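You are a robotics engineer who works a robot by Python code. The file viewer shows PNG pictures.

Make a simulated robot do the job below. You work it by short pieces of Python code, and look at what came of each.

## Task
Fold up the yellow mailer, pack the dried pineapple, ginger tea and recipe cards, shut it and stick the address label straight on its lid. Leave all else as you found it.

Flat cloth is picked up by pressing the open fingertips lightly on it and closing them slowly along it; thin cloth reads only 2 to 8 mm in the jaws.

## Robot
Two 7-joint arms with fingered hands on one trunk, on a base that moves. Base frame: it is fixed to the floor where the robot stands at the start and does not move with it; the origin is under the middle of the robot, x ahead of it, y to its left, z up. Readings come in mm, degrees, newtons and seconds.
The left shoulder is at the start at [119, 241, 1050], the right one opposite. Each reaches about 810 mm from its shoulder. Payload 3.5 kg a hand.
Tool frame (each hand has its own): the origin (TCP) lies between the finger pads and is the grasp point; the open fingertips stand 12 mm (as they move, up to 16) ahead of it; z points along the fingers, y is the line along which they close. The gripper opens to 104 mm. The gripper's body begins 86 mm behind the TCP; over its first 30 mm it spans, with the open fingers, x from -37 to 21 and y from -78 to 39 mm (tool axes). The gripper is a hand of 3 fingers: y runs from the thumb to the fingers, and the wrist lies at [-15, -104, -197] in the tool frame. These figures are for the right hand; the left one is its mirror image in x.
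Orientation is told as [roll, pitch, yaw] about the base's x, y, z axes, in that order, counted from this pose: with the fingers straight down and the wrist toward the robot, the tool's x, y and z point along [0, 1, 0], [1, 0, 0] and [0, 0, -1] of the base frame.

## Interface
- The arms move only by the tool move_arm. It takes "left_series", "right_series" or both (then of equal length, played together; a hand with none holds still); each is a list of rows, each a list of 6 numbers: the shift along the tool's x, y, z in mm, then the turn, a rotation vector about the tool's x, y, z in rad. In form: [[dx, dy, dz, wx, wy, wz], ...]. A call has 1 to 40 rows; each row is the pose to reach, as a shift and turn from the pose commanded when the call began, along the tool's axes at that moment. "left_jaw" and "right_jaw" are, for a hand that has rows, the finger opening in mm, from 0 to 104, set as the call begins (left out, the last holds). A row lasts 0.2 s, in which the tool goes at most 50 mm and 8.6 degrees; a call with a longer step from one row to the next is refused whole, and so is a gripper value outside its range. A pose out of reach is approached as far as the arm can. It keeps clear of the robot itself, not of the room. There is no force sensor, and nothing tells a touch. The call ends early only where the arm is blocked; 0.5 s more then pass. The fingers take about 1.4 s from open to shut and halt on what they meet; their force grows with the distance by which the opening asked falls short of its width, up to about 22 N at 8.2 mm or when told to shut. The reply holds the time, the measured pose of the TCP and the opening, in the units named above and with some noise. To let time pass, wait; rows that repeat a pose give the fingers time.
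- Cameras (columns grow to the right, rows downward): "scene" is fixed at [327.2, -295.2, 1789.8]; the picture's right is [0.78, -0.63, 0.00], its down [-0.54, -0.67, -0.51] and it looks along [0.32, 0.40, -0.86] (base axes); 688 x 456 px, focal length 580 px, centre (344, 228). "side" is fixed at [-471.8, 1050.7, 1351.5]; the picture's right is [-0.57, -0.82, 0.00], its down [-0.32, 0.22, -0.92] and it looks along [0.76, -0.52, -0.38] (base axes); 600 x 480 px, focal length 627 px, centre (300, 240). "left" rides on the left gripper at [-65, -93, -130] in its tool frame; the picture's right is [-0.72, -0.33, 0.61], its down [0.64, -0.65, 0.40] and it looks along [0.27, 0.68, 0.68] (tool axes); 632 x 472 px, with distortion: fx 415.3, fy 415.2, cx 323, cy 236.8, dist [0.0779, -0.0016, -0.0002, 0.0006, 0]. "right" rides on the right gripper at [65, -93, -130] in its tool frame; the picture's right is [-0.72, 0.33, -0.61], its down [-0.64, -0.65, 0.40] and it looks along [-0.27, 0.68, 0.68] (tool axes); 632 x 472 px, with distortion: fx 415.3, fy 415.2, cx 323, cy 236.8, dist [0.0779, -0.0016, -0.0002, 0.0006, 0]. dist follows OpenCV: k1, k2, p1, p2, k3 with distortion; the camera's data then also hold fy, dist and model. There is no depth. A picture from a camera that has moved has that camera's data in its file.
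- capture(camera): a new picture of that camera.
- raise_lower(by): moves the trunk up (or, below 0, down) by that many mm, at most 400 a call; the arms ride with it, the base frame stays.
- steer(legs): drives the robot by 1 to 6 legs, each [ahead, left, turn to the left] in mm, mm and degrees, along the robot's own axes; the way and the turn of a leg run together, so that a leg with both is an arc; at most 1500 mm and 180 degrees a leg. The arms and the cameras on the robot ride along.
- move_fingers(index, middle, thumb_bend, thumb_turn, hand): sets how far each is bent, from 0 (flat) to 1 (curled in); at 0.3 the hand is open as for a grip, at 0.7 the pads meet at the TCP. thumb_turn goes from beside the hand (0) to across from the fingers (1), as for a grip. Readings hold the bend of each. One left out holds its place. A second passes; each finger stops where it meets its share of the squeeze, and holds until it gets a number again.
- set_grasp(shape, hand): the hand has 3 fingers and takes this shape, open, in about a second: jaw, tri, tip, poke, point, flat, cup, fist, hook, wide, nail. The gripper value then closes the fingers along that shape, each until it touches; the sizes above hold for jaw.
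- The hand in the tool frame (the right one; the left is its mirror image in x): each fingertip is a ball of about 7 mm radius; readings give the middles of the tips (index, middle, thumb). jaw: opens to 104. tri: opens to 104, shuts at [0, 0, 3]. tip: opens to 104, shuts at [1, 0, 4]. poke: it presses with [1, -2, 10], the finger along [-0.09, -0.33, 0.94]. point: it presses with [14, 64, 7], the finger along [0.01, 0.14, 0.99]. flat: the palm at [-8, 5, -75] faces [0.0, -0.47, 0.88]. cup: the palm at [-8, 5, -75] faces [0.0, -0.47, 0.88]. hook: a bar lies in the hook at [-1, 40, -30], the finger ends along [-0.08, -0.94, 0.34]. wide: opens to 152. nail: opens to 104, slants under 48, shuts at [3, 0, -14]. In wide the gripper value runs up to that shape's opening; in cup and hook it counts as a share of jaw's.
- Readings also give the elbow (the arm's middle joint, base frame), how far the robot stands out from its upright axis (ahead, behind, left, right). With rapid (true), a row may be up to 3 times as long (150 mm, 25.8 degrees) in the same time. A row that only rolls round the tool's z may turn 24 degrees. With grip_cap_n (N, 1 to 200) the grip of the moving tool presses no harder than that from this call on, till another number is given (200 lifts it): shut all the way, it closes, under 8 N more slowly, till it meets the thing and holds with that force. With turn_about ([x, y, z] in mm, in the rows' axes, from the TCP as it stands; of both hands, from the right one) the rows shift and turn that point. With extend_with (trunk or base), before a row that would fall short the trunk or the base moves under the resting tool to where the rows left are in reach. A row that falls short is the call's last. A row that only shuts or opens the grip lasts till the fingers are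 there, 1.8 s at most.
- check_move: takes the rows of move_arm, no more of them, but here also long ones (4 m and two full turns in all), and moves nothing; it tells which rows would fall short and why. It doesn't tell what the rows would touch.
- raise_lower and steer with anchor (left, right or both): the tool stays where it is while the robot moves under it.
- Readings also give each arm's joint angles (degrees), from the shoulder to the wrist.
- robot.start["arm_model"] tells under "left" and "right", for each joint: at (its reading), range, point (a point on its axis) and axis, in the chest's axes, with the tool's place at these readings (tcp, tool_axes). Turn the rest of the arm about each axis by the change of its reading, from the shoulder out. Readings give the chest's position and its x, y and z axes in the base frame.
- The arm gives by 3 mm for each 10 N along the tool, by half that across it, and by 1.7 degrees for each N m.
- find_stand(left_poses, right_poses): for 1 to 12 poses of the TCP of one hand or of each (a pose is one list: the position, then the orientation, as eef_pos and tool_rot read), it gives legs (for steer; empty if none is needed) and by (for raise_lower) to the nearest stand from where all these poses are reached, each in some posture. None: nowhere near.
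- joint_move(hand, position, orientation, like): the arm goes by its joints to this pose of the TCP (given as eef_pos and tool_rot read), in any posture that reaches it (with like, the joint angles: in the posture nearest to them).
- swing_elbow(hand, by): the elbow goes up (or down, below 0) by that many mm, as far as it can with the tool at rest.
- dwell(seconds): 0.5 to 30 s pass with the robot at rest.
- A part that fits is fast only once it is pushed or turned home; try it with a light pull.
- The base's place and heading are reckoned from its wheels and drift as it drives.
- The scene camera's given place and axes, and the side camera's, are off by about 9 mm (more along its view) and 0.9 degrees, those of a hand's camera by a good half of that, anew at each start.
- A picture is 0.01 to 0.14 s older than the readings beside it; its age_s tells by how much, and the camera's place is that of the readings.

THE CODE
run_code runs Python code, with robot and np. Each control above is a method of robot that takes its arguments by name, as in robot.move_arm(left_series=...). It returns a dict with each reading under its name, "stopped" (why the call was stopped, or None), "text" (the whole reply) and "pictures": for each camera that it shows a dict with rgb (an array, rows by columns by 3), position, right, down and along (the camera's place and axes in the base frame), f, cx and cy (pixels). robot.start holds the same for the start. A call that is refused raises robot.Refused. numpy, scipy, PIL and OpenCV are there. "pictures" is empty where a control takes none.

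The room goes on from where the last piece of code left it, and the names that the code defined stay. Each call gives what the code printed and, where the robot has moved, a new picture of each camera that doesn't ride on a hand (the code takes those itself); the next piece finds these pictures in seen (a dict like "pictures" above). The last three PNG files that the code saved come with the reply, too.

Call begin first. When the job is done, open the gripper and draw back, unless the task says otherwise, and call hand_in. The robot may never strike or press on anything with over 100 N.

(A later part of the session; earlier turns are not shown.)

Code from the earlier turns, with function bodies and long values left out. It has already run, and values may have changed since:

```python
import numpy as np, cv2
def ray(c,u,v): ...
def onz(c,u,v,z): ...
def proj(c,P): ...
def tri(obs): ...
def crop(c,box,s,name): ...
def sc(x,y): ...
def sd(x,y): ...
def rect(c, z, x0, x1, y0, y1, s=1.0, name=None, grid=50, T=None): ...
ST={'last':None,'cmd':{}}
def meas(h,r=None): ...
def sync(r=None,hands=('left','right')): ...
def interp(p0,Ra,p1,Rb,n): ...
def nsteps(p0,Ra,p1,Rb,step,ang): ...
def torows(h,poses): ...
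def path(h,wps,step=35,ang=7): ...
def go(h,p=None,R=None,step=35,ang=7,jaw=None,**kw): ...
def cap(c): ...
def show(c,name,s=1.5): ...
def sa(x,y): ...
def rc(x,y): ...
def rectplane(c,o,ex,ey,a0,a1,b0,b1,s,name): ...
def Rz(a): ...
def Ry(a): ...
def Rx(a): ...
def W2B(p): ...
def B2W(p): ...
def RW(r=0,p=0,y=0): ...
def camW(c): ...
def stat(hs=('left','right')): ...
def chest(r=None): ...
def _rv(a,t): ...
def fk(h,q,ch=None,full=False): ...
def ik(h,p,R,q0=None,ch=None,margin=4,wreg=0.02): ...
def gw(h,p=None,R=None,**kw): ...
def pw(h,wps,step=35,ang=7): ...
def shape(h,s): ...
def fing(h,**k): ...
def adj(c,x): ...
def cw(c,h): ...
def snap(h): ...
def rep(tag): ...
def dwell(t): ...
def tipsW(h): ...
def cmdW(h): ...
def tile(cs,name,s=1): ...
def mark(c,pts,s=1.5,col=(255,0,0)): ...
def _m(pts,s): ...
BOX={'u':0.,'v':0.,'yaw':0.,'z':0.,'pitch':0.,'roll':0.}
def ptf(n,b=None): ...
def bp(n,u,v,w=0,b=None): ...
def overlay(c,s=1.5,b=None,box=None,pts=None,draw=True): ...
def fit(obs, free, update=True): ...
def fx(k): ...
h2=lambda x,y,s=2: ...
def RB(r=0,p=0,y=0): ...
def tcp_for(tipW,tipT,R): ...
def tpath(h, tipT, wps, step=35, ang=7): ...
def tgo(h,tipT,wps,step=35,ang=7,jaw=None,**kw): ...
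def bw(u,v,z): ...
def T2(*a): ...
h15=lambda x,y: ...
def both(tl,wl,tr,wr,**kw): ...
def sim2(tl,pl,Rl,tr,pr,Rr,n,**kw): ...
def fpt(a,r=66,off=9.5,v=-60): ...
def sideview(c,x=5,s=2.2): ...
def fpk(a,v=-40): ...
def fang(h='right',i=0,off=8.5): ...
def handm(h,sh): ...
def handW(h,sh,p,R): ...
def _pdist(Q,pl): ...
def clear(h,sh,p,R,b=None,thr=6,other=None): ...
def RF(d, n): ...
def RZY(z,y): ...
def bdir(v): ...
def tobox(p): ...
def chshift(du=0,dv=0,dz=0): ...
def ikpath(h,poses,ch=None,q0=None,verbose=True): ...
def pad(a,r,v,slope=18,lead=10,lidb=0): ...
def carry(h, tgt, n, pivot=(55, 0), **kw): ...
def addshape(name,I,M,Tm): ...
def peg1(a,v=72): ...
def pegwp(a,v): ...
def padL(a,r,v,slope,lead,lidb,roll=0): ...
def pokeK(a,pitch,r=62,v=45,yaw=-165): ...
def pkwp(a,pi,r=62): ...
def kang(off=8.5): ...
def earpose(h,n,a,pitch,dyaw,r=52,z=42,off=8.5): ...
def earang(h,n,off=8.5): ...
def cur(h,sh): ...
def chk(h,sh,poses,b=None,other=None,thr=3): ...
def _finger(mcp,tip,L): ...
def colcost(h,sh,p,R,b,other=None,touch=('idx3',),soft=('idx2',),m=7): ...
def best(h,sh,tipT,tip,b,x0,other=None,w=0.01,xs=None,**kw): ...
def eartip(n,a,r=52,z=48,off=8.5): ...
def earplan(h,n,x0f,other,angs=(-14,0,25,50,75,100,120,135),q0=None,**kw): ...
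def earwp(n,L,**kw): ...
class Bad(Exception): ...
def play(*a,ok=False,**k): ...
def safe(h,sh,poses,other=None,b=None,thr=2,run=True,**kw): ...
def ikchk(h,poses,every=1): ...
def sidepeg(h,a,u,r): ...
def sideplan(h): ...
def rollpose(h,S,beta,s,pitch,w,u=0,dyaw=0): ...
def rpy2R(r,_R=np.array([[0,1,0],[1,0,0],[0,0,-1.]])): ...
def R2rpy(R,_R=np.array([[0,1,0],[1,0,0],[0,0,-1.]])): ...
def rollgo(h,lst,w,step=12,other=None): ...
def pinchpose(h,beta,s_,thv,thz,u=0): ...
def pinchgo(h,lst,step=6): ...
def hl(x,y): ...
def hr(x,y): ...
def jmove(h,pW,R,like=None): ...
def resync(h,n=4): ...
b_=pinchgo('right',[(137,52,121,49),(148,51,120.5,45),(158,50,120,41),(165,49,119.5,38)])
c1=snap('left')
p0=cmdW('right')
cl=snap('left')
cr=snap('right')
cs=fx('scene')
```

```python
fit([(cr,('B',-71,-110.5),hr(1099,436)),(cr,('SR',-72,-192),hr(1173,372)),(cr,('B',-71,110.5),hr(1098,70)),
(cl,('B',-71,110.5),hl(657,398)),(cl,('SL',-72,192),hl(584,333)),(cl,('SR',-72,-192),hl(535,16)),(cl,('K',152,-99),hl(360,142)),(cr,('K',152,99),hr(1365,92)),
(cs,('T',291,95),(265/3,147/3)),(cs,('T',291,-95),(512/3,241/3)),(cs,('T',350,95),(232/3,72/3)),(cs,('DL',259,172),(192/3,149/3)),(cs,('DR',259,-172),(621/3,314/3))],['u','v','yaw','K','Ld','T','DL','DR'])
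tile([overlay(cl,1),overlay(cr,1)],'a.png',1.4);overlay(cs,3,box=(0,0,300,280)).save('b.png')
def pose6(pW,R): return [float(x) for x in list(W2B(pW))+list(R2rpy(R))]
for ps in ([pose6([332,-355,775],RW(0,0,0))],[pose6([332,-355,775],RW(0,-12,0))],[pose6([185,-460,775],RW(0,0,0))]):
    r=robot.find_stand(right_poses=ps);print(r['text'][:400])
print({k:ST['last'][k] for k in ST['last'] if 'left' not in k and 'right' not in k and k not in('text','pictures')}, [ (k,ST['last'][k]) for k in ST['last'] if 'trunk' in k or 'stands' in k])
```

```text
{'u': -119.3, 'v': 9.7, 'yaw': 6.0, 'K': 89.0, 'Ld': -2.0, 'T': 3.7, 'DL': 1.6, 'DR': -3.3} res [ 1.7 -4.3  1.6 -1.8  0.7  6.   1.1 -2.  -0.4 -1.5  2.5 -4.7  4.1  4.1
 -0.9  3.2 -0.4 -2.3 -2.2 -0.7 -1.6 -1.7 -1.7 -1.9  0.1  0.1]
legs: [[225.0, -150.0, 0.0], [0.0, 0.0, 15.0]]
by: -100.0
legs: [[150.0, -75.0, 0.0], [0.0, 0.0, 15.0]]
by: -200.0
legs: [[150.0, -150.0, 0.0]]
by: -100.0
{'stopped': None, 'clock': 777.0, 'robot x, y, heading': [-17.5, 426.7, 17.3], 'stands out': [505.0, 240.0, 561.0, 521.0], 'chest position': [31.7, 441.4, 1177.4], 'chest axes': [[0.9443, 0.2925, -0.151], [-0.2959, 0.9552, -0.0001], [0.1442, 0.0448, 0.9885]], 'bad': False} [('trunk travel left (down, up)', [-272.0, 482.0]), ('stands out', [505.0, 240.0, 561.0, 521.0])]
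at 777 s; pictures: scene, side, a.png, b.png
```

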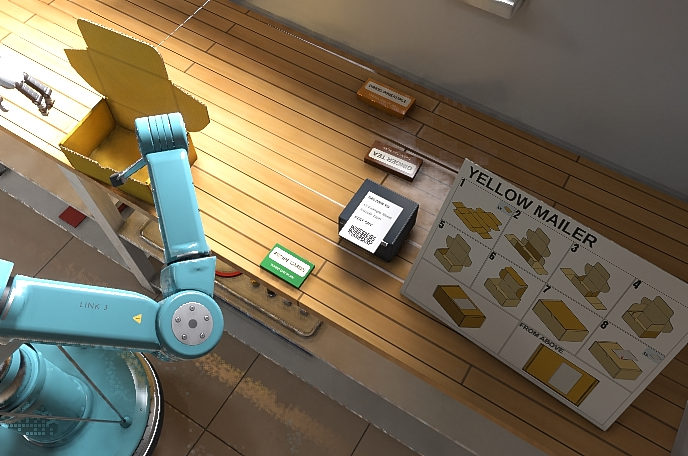

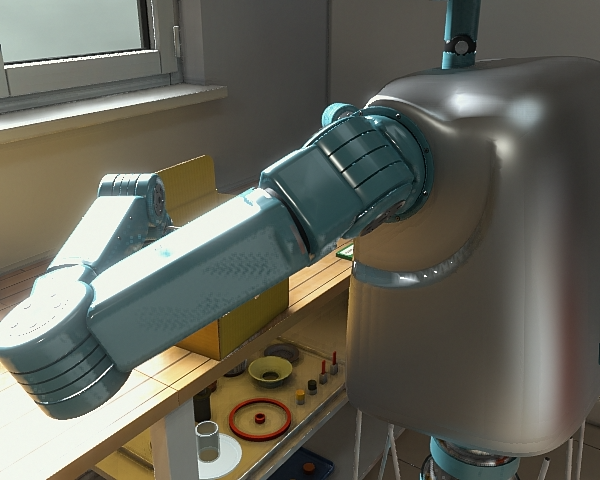

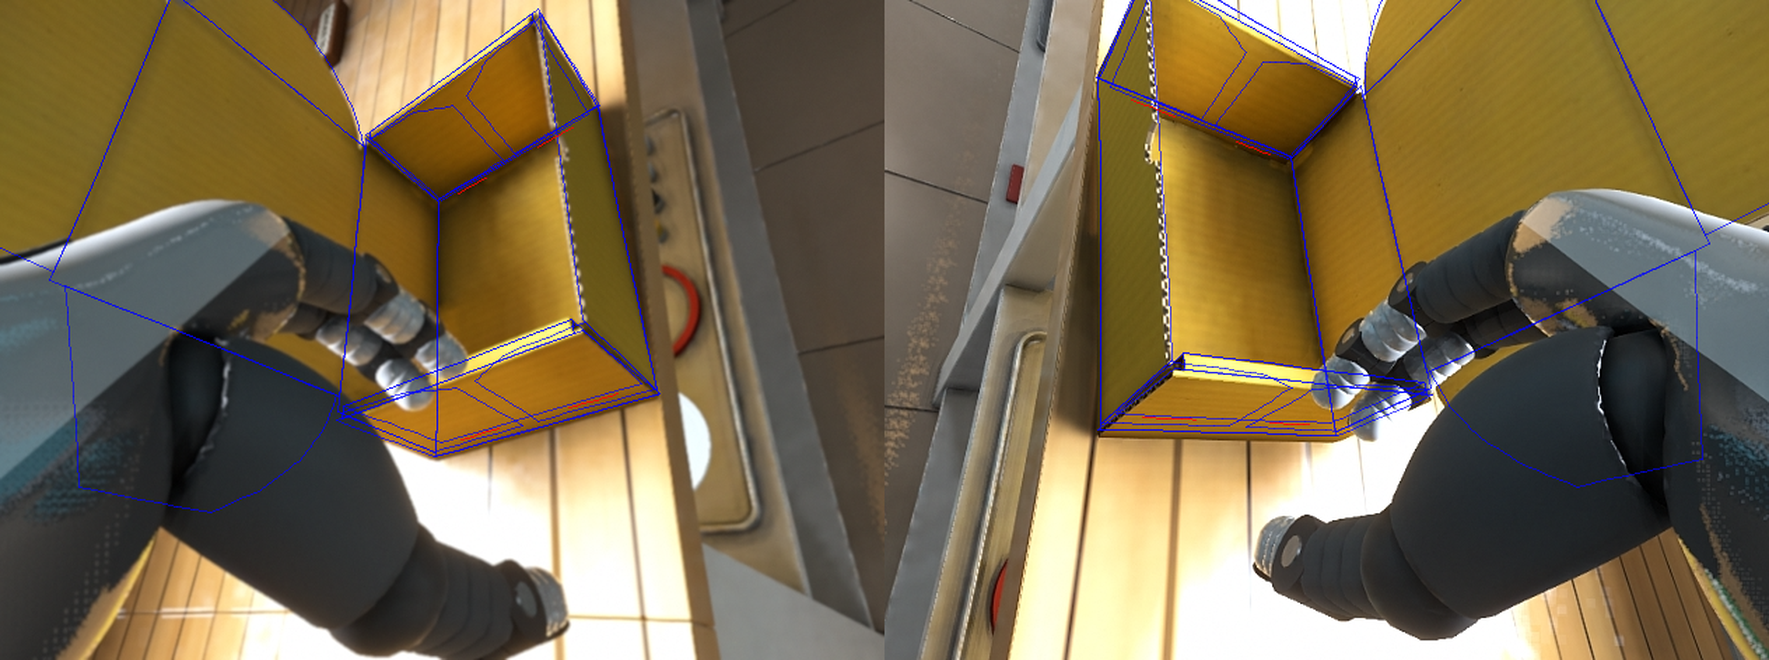

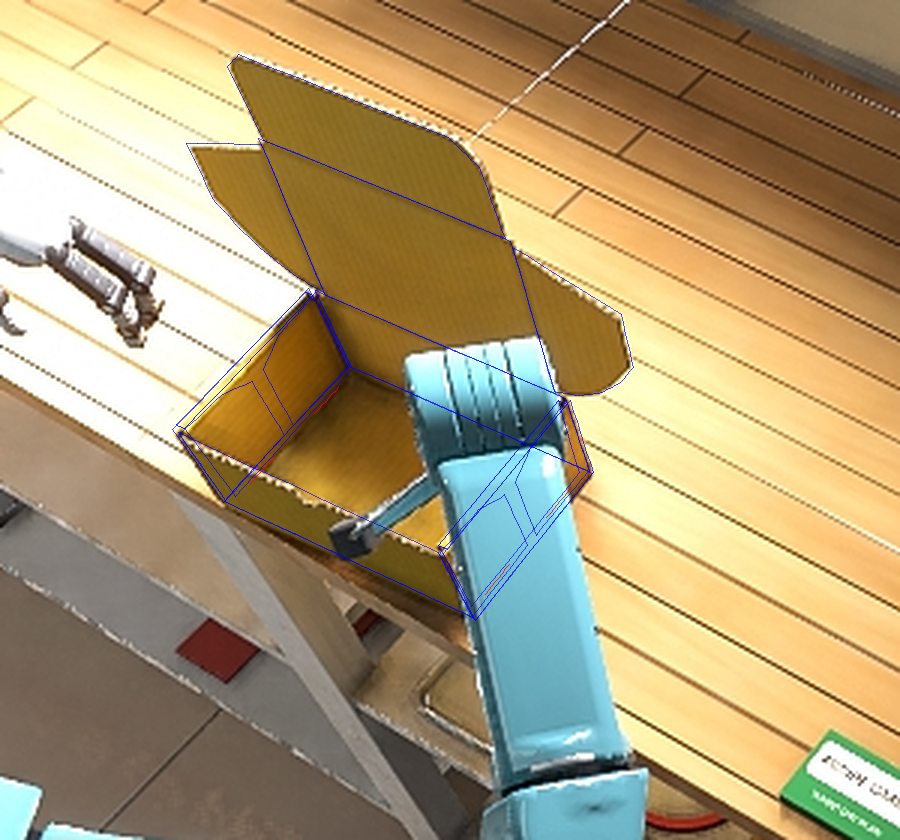

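```python
def boxpose(u,v,yaw,pu,pv,z,r,p,y):
    q=Rz(yaw)@np.array([pu,pv,0.])+[u,v,0];q[2]=z;return q,RW(r,p,y+yaw)
L1=pw('left',[(bw(-5,107,885),RB(0,-2,-90))]);R1=pw('right',[(bw(-5,-107,885),RB(0,-2,90))])
play(left=L1,right=R1,lj=40,rj=40)
L1=pw('left',[(bw(-5,107,812),None,15)]);R1=pw('right',[(bw(-5,-107,812),None,15)])
chk('left',40,L1);chk('right',40,R1);play(left=L1,right=R1)
play(left=[ST['cmd']['left']]*4,right=[ST['cmd']['right']]*4,lj=2,rj=2,grip_cap_n=10);print(ST['last']['left_grip_width'],ST['last']['right_grip_width'])
a0=np.array([BOX['u'],BOX['v'],BOX['yaw']]);a1=np.array([-85,10,-0.3])
L1=[];R1=[]
for t in np.linspace(0,1,8)[1:]:
    a=a0+(a1-a0)*t
    q,R=boxpose(*a,-5,107,812,0,-2,-90);L1.append((W2B(q),R));q,R=boxpose(*a,-5,-107,812,0,-2,90);R1.append((W2B(q),R))
play(left=L1,right=R1);BOX.update(u=-85,v=10,yaw=0)
play(left=[ST['cmd']['left']]*3,right=[ST['cmd']['right']]*3,lj=40,rj=40,grip_cap_n=200)
play(left=pw('left',[(bw(-5,107,885),None,20),(bw(-75,170,900),RB(0,0,-60),25)]),right=pw('right',[(bw(-5,-107,885),None,20),(bw(-75,-170,900),RB(0,0,60),25)]))
stat()
cl=snap('left');cr=snap('right');cs=fx('scene');tile([overlay(cl,1),overlay(cr,1)],'a.png',1.4);overlay(cs,3,box=(0,0,300,280)).save('b.png')
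```

```text
5.4 6.2
left W [-158.3  179.3  900.4] rpy [  0.2  -0.3 -59.4] err [ 1.7 -0.7  0.4] w 38.2 tips [-150.   154.   896.3] [-134.9  161.5  896.4] [-173.   202.7  897.5] q [ 54.  56. -52. 120.  72. -64.  -5.] elb [-378.  489. 1056.]
right W [-160.3 -160.7  901.5] rpy [-0.1 -0.4 59.9] err [-0.3 -0.7  1.5] w 39.2 tips [-151.9 -134.1  897.7] [-138.4 -142.9  898. ] [-173.  -185.7  898.1] q [ 46.  47. -38. 117.  70. -74. -12.] elb [-397. -437. 1014.]
at 788 s; pictures: scene, side, a.png, b.png
```

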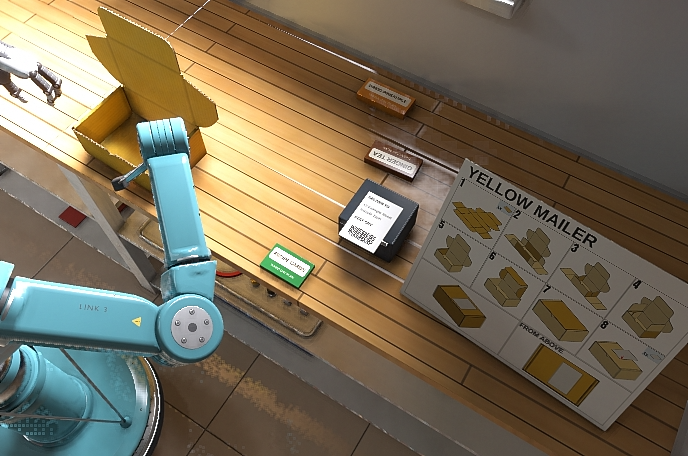

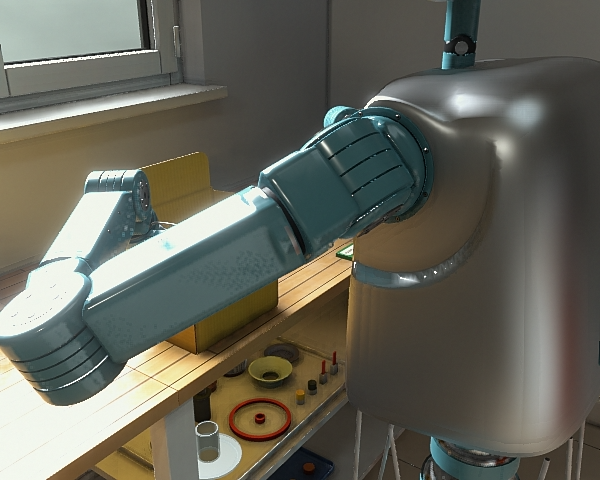

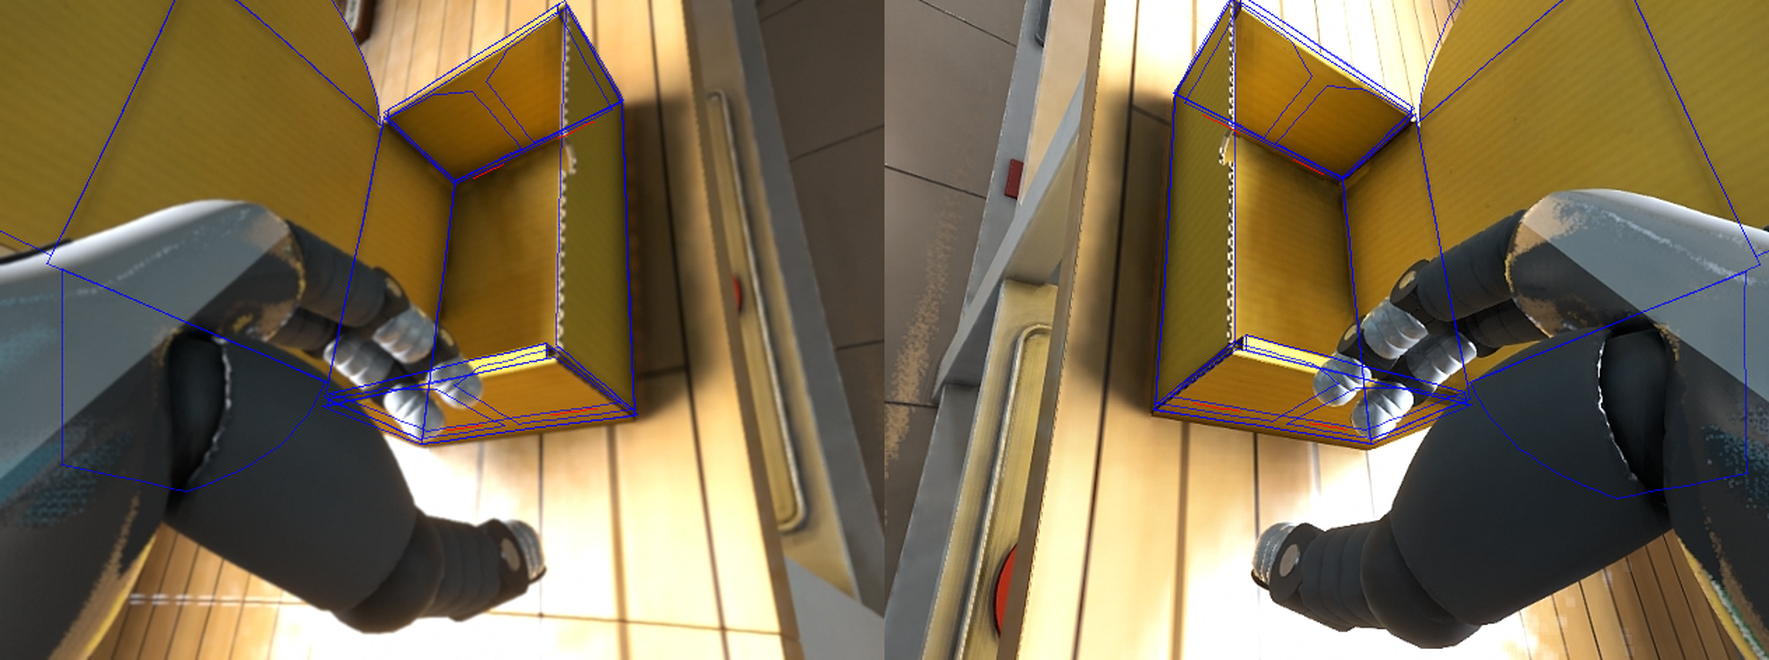

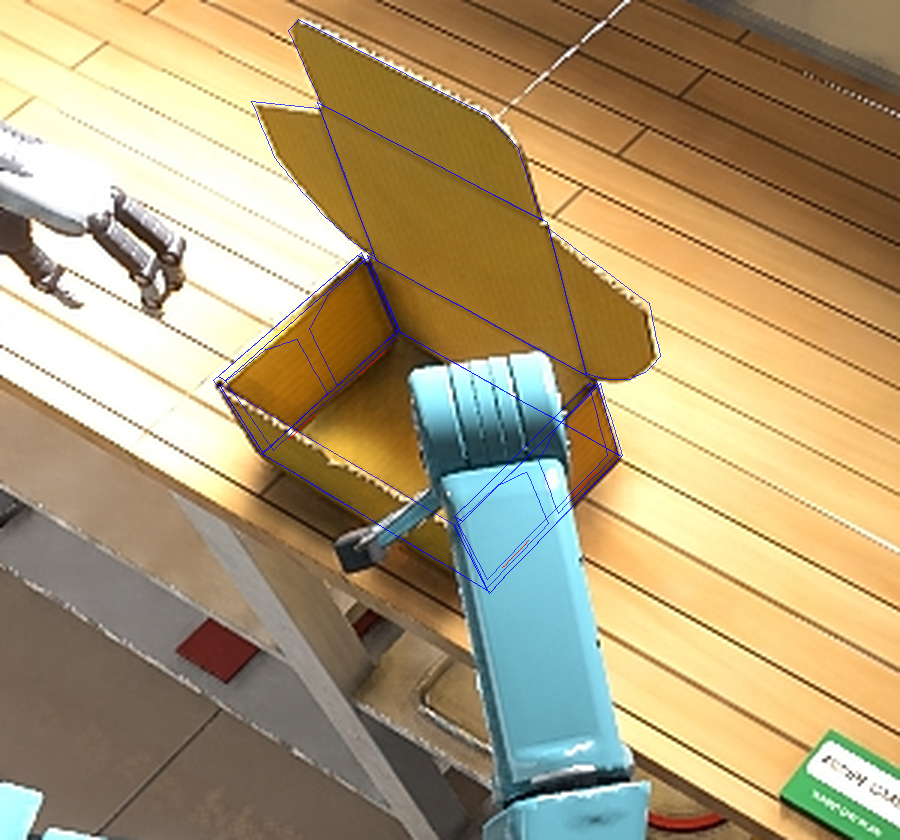

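```python
print(tri([(cs,72,215.5),(cr,*hr(1015,180))]))
overlay(cs,2.5,box=(0,130,460,456),draw=False).save('a.png')
rect(cs,150,-700,100,-700,500,1.0,'b.png',grid=100)
```

```text
(array([-174.5,  440.9,  225.3]), [3.6, 3.6])
at 788 s; pictures: a.png, b.png
```

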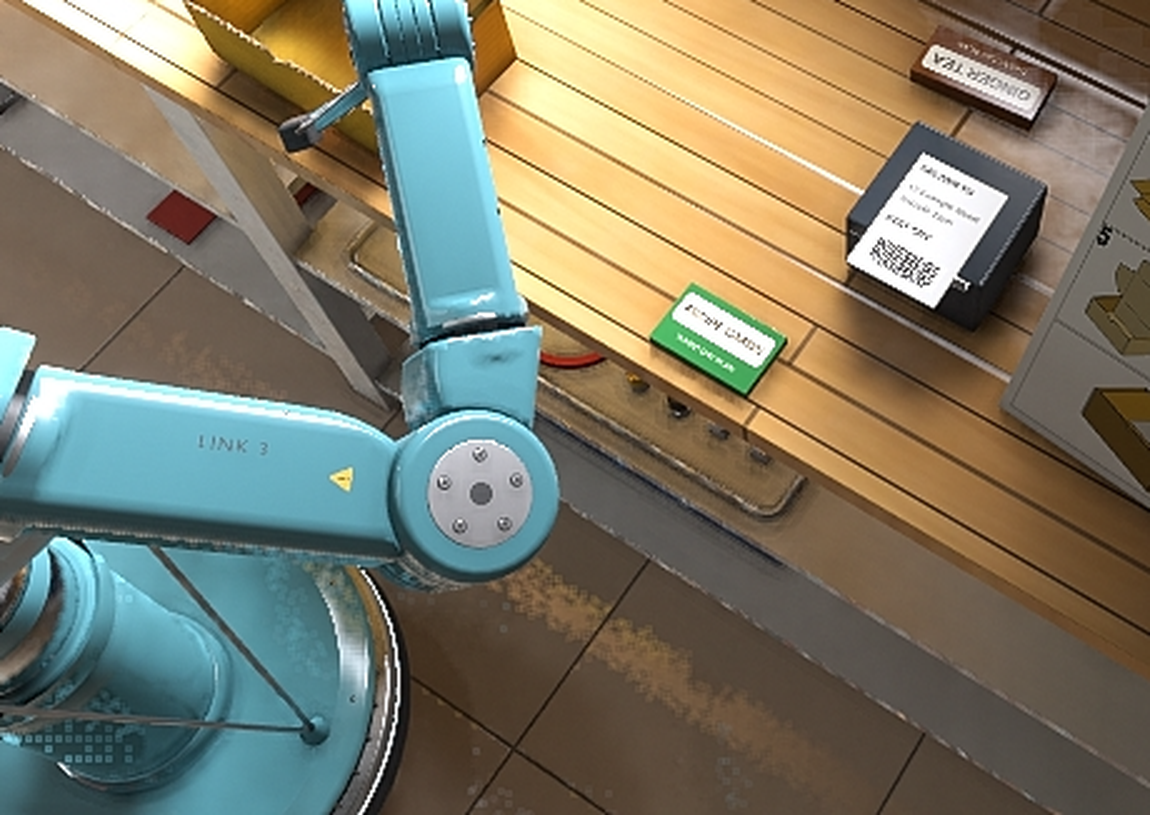

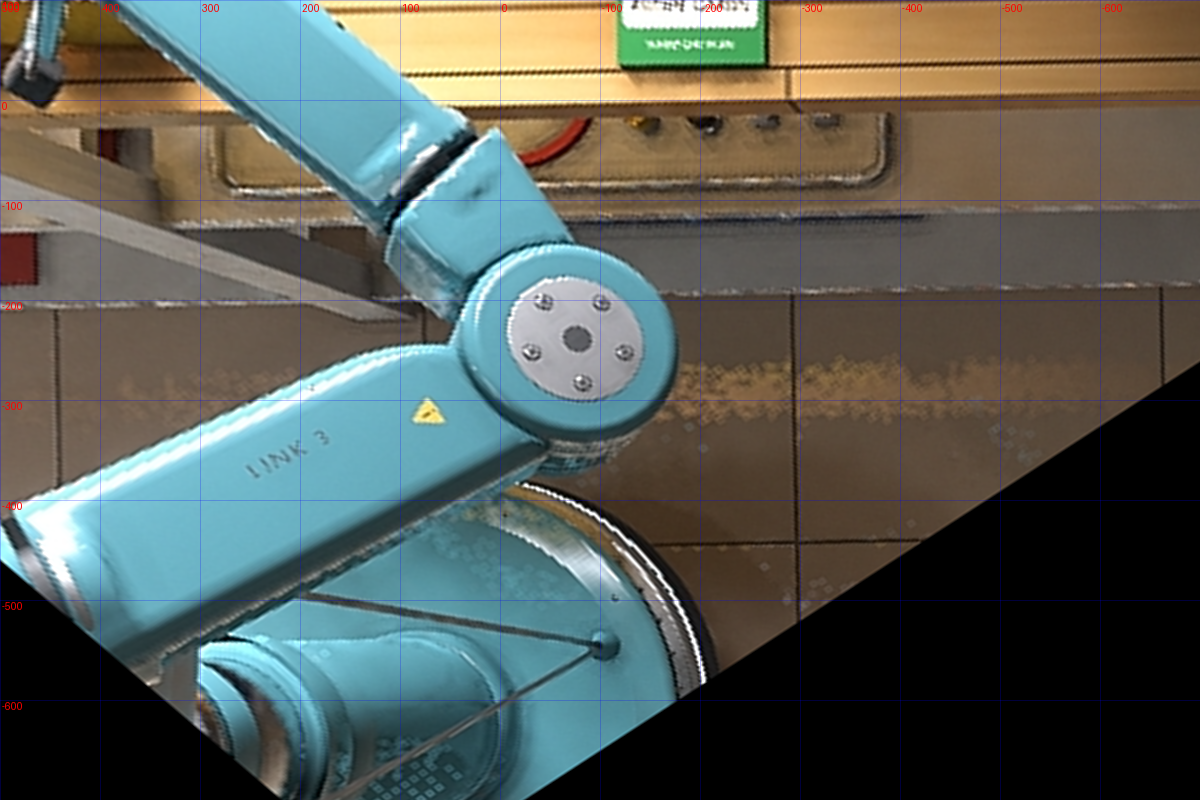

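```python
L1=pw('left',[([-190,300,980],None),([-230,430,1060],RW(0,0,-20))]);R1=pw('right',[([-170,-200,980],RW(0,0,30)),([-150,-210,1080],RW(0,-10,0))])
print(ikchk('left',L1),ikchk('right',R1))
play(left=L1,right=R1,rj=85)
r=robot.steer(legs=[[142,-128,1.1]]);sync(r);print(r['stopped'],r['robot x, y, heading'],B2W([*r['robot x, y, heading'][:2],0]))
r=robot.raise_lower(by=-130);sync(r);print(r['stopped'],B2W(r['chest position']),r['chest axes'])
stat()
cr=snap('right');show(cr,'a.png',1.5)
```

```text
0 0
None [154.4, 350.4, 18.4] [-473.1 -110.5    0. ]
None [-371.4 -113.6 1049.4] [[0.9097, 0.3018, -0.2853], [-0.3148, 0.9491, 0.0], [0.2708, 0.0898, 0.9584]]
left W [-100.1  310.4  930.3] rpy [  0.   -0.4 -18.8] err [0. 0. 0.] w 38.2 tips [-77.3 296.5 926.3] [-70.8 312.  926.3] [-126.6  318.5  927.3] q [ 73. 126. -52. 132. 116. -47. -10.] elb [-470.  385. 1146.]
right W [   3.5 -329.6  939.6] rpy [ 0.1 -8.4  1.2] err [0. 0. 0.] w 85.0 tips [  52.5 -322.7  942.3] [  52.8 -339.2  942.7] [ -46.7 -331.3  929.1] q [  72.   46.  -29.  144.   52. -115.   60.] elb [-158. -561.  941.]
at 795 s; pictures: scene, side, a.png
```

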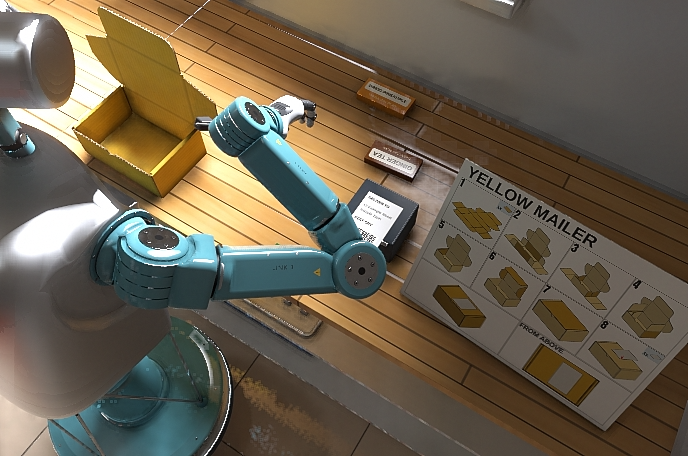

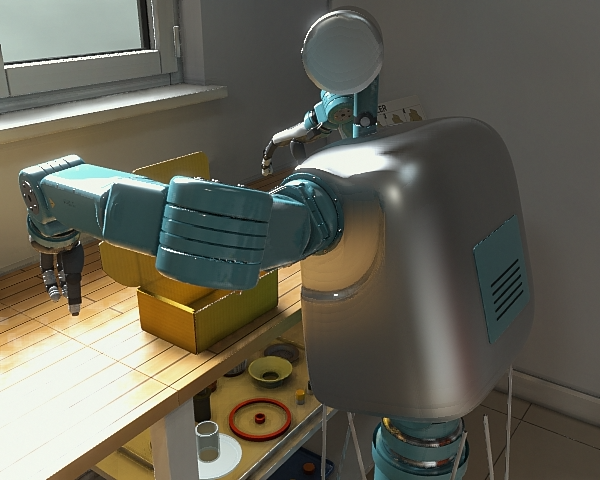

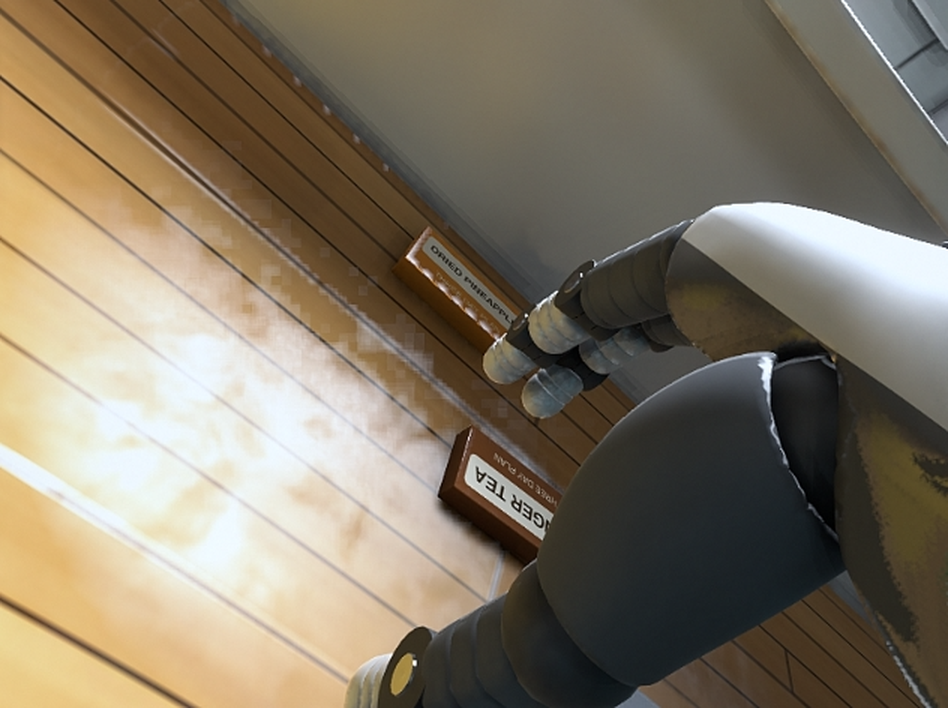

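```python
ps=pw('right',[([90,-340,920],RW(0,-5,0))]);safe('right',85,ps)
r=robot.swing_elbow(hand='right',by=70);ST['last']=r;stat(['right'])
safe('right',85,pw('right',[([220,-440,870],RW(0,0,0))]));c1=snap('right');stat(['right'])
safe('right',85,pw('right',[([295,-425,835],RW(0,0,0))]));c2=snap('right');stat(['right'])
tile([c1,c2],'a.png',1.5)
cs=fx('scene')
print(ikchk('right',pw('right',[([332,-355,835],None),([332,-355,774],None)])))
```

```text
right W [  89.1 -340.2  918.9] rpy [ 0.1 -4.8 -0. ] err [-0.9 -0.2 -1.1] w 85.0 tips [ 138.3 -334.3  918.5] [ 138.4 -350.8  918.9] [  38.3 -340.8  911.5] q [101.  57. -71. 123.  58. -86.  64.] elb [-167. -590. 1035.]
right W [ 218.6 -438.7  867.2] rpy [0.3 0.1 0.2] err [-1.4  1.3 -2.8] w 85.0 tips [ 267.6 -432.6  862.6] [ 267.8 -449.1  863. ] [ 167.4 -439.5  864.2] q [ 99.  50. -73.  82.  65. -68.  32.] elb [-141. -569. 1022.]
right W [ 292.6 -423.9  831.7] rpy [0.1 0.  0.1] err [-2.4  1.1 -3.3] w 85.0 tips [ 341.6 -417.9  827.2] [ 341.7 -434.4  827.6] [ 241.4 -424.6  828.6] q [ 98.  33. -72.  51.  65. -60.  19.] elb [ -87. -493. 1009.]
0
at 800 s; pictures: scene, side, a.png
```

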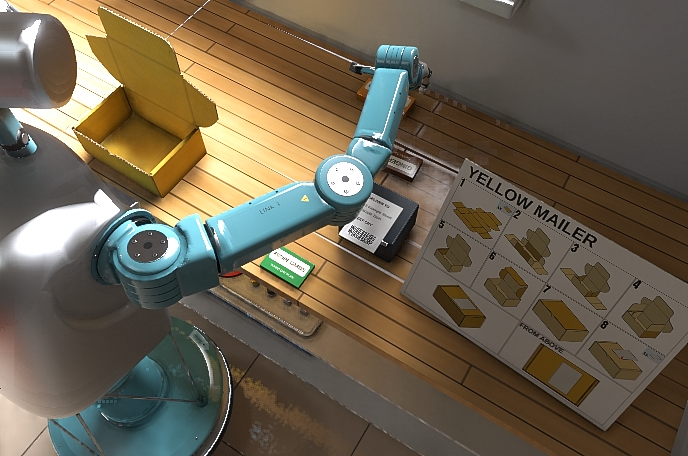

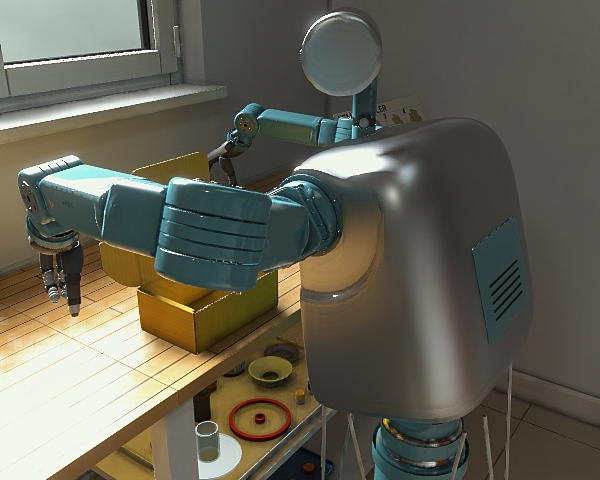

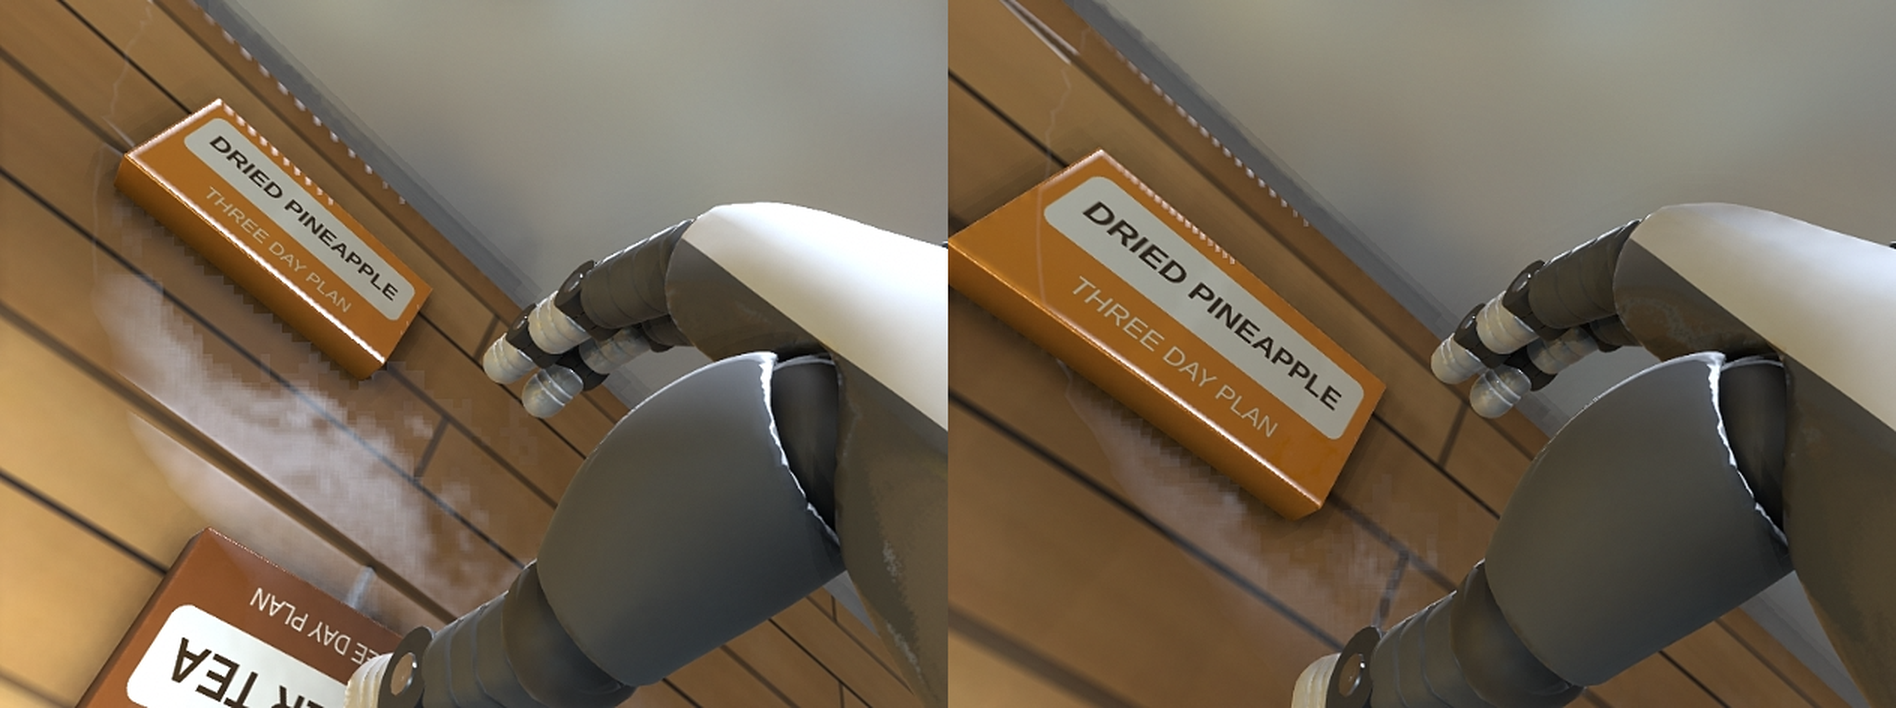

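```python
def a1(x,y): return (x/1.5-.5,y/1.5-.5)
def a2(x,y): return ((x-948)/1.5-.5,y/1.5-.5)
for p1,p2 in [((220,99),(1103,150)),((433,291),(1386,386)),((386,365),(1320,508)),((367,379),(1297,520))]:
    P,e=tri([(c1,*a1(*p1)),(c2,*a2(*p2))]);print(P.round(1),e)
for z in (778,781):
    print(z,[onz(c1,*a1(*p),z).round(1)[:2] for p in [(220,99),(433,291),(386,365),(123,155)]],[onz(c2,*a2(*p),z).round(1)[:2] for p in [(1103,150),(1386,386),(1320,508)]])
print('bottom',onz(c1,*a1(367,379),760.5),onz(c1,*a1(114,188),760.5),onz(c2,*a2(1297,520),760.5))
print('wall',onz(c1,*a1(190,5),760.5),onz(c1,*a1(500,315),760.5),onz(c2,*a2(1075,5),760.5),onz(c2,*a2(1420,325),760.5))
print('tea',onz(c1,*a1(207,527),776),onz(c1,*a1(400,638),776),onz(c1,*a1(88,705),776))
```

```text
[ 354.5 -294.6  782. ] [1.2, 1.2]
[ 353.4 -417.2  784.2] [0.3, 0.3]
[ 296.4 -417.2  786.9] [0.0, 0.0]
[ 296.4 -417.2  771.1] [0.3, 0.3]
778 [array([ 359. , -291.8]), array([ 359.7, -418.2]), array([ 303.6, -419.1]), array([ 300.5, -291.5])] [array([ 357.7, -294.4]), array([ 359. , -419.5]), array([ 301.1, -420.1])]
781 [array([ 355.8, -292.9]), array([ 356.5, -417.6]), array([ 301.2, -418.5]), array([ 298.1, -292.7])] [array([ 355.2, -295.5]), array([ 356.4, -418.5]), array([ 299.5, -419.2])]
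bottom [ 304.  -418.9  760.5] [ 298.6 -293.5  760.5] [ 301.7 -420.7  760.5]
wall [ 412.6 -243.3  760.5] [ 401.6 -463.2  760.5] [ 418.8 -240.9  760.5] [ 416.4 -425.2  760.5]
tea [ 205.9 -400.1  776. ] [ 211.7 -480.7  776. ] [ 153.6 -404.1  776. ]
at 800 s; pictures: none, as the robot has not moved
```

```python
resync('right',3)
Rg=RW(0,-2,0.5)
print(clear('right',76,W2B([327,-355.5,774]),Rg))
play(right=pw('right',[([322,-353,830],Rg)]),rj=76)
play(right=pw('right',[([327,-353,795],Rg,10)]));stat(['right'])
c1=snap('right');show(c1,'a.png',1.6)
```

```text
resync right [-2.6  0.3 -3.5] [ 0.3 -0.1  0.1]
{'table': ('th3', 2), 'wall': 6}
right W [ 329.3 -354.1  797.2] rpy [-0.1 -1.6  0.3] err [ 2.3 -1.1  2.2] w 74.6 tips [ 373.8 -347.5  794.9] [ 374.6 -364.9  794.9] [ 282.6 -354.4  793. ] q [ 97.  16. -72.  33.  61. -53.  18.] elb [ -56. -415. 1000.]
at 804 s; pictures: scene, side, a.png
```

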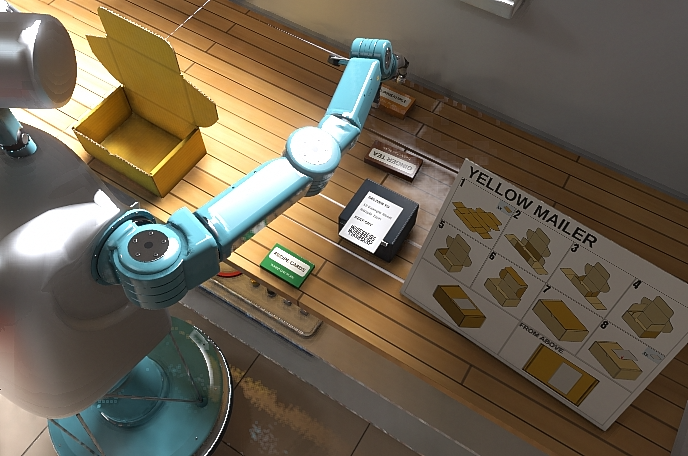

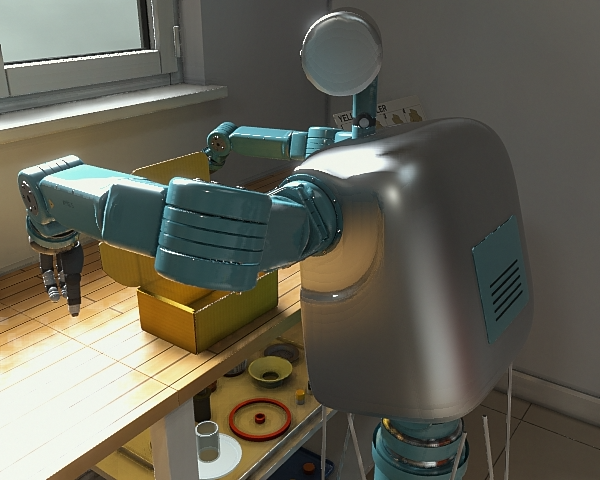

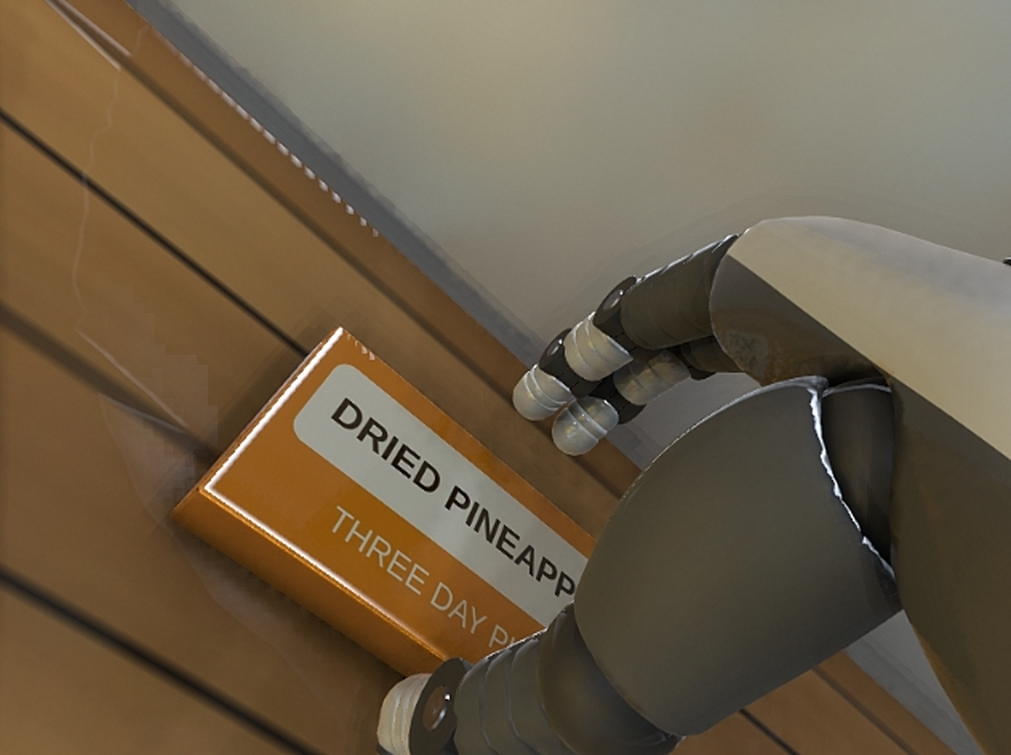

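```python
play(right=pw('right',[([325.5,-353,772.5],RW(0,-1,0.5),6)]));stat(['right'])
play(right=[ST['cmd']['right']]*5,rj=40,grip_cap_n=10);stat(['right'])
play(right=pw('right',[([322,-353,790],None,6),([290,-345,850],None,20)]));stat(['right'])
c1=snap('right');show(c1,'a.png',1.4)
Rin=RB(0,0,0)
for u_ in (-4,0,4):
    print(u_,clear('right',57,W2B(bw(u_,0,777)),Rin,thr=15),clear('right',68,W2B(bw(u_,0,777)),Rin,thr=15))
print(clear('right',57,W2B(bw(-30,0,900)),Rin,thr=30))
```

```text
right W [ 328.3 -354.2  773.1] rpy [ 0.  -0.9  0.4] err [ 2.8 -1.2  0.6] w 74.6 tips [ 372.8 -347.5  770.3] [ 373.6 -364.9  770.2] [ 281.6 -354.6  769.5] q [ 95.  15. -71.  29.  61. -51.  16.] elb [ -58. -405.  990.]
right W [ 328.4 -354.5  773.2] rpy [-0.  -0.8  0.2] err [ 2.9 -1.5  0.7] w 52.4 tips [ 362.  -348.3  769. ] [ 361.2 -365.5  769.3] [ 293.3 -354.6  769.1] q [ 95.  15. -71.  29.  61. -51.  16.] elb [ -58. -405.  990.]
right W [ 291.5 -346.1  851.1] rpy [-0.2 -0.6  0.3] err [ 1.5 -1.1  1.1] w 52.1 tips [ 324.2 -340.2  846.5] [ 324.3 -357.   847.1] [ 256.6 -345.9  847.3] q [100.  27. -75.  57.  60. -64.  31.] elb [ -72. -466. 1020.]
-4 {'B': ('mid3', 3), 'K': ('mid1', 11), 'table': ('mid3', 5)} {'B': ('mid3', 3), 'F': ('th2', 14), 'K': ('mid1', 8), 'table': ('mid3', 5)}
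0 {'B': ('mid3', 3), 'K': ('mid1', 7), 'table': ('mid3', 5)} {'B': ('mid3', 3), 'K': ('mid1', 4), 'table': ('mid3', 5)}
4 {'B': ('mid3', 3), 'K': ('mid1', 3), 'table': ('mid3', 5)} {'B': ('mid3', 3), 'K': ('mid1', 0), 'table': ('mid3', 5)}
{}
at 809 s; pictures: scene, side, a.png
```

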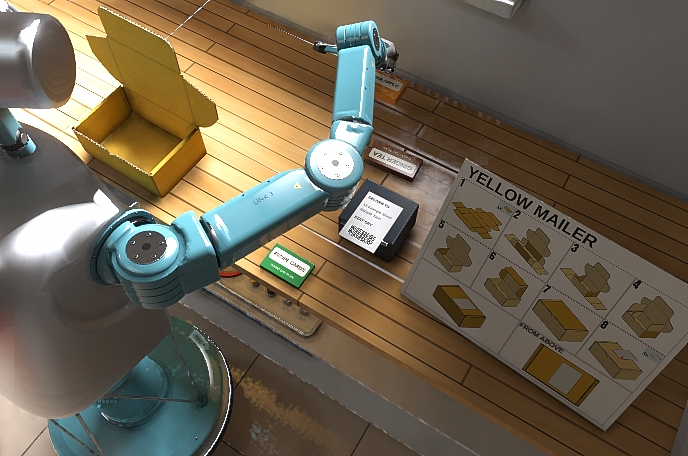

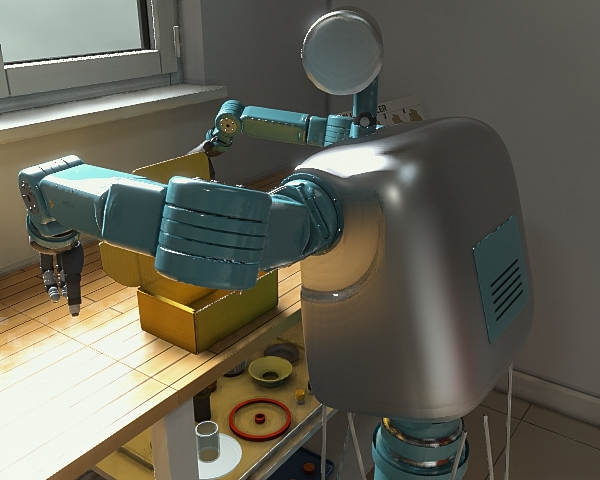

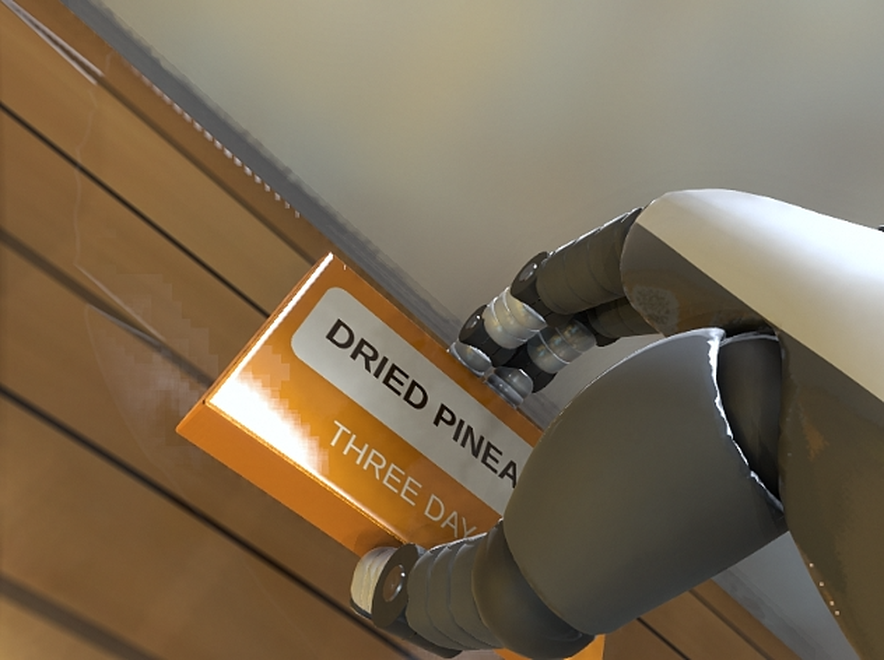

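```python
ps=pw('right',[([120,-320,880],RW(0,0,5)),([-60,-290,885],RW(0,0,10)),([-105,-170,885],RW(0,0,5))],step=30)
safe('right',57,ps,thr=15);stat(['right'])
cr=snap('right');cl=snap('left');tile([overlay(cl,1),overlay(cr,1)],'a.png',1.4)
ps=pw('right',[(bw(-12,0,885),RB(0,0,0)),(bw(-4,0,850),None),(bw(-4,0,777),None)]);print(ikchk('right',ps))
```

```text
right hand would fall short: row 12, 13, 14, 15, 16, 17, 18 (row 12: joint 4 at its end (1 is at the shoulder); short by 10.0 mm and 0.0 degrees; the last pose is in reach with the trunk moved by 100.0 mm; with extend_with the robot looks for a place from which the rows are in reach)
right fingertips at the last pose, as now bent (base frame): [[552.0, 429.0, 884.0], [559.0, 414.0, 884.0], [492.0, 398.0, 886.0]]
Traceback (most recent call last):
  File "code128", line 2, in <module>
    safe('right',57,ps,thr=15);stat(['right'])
    ~~~~^^^^^^^^^^^^^^^^^^^^^^
Bad: ik
at 809 s; pictures: scene, side
```

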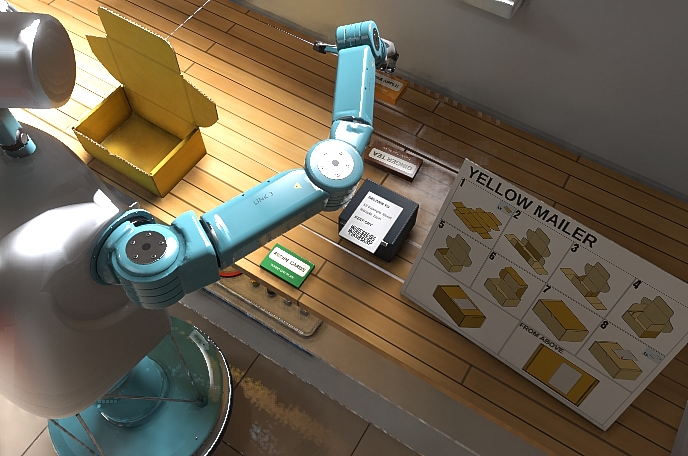

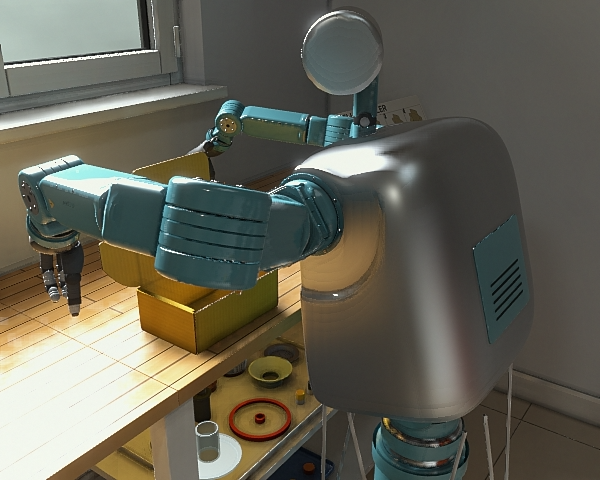

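```python
safe('right',57,pw('right',[([100,-320,880],RW(0,0,5))],step=30))
r=robot.raise_lower(by=130,anchor='right');sync(r);print(r['stopped'],B2W(r['chest position']));stat()
ps=pw('right',[([-60,-270,885],RW(0,0,15)),([-105,-170,885],RW(0,0,10))],step=30)
safe('right',57,ps,thr=15);stat(['right'])
cr=snap('right');cl=snap('left');tile([overlay(cl,1),overlay(cr,1)],'a.png',1.4)
ps=pw('right',[(bw(-12,0,885),RB(0,0,0)),(bw(-4,0,850),None),(bw(-4,0,777),None)]);print(ikchk('right',ps))
```

```text
None [-417.9 -113.5 1175.5]
left W [ -98.9  310.6 1059.7] rpy [  0.   -0.2 -18.8] err [0. 0. 0.] w 38.2 tips [ -76.1  296.7 1055.6] [ -69.6  312.2 1055.6] [-125.4  318.8 1056.8] q [ 61. 114. -45. 125. 109. -52.  -3.] elb [-467.  408. 1250.]
right W [ 103.  -320.2  882. ] rpy [-0.3  0.3  4.7] err [0. 0. 0.] w 52.0 tips [ 134.8 -311.9  877.4] [ 136.5 -328.6  877.5] [  67.9 -323.6  878.9] q [ 82.  47. -85. 102.  46. -64.  59.] elb [-181. -553. 1109.]
right W [-105.9 -170.   888.1] rpy [ 0.3  0.1 10.3] err [-0.9  0.   3.1] w 51.7 tips [ -74.3 -158.1  883.4] [ -70.7 -173.5  884.3] [-140.6 -176.7  884.9] q [  73.   30.  -90.  138.   29. -100.   91.] elb [-151. -478. 1059.]
0
at 816 s; pictures: scene, side, a.png
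```

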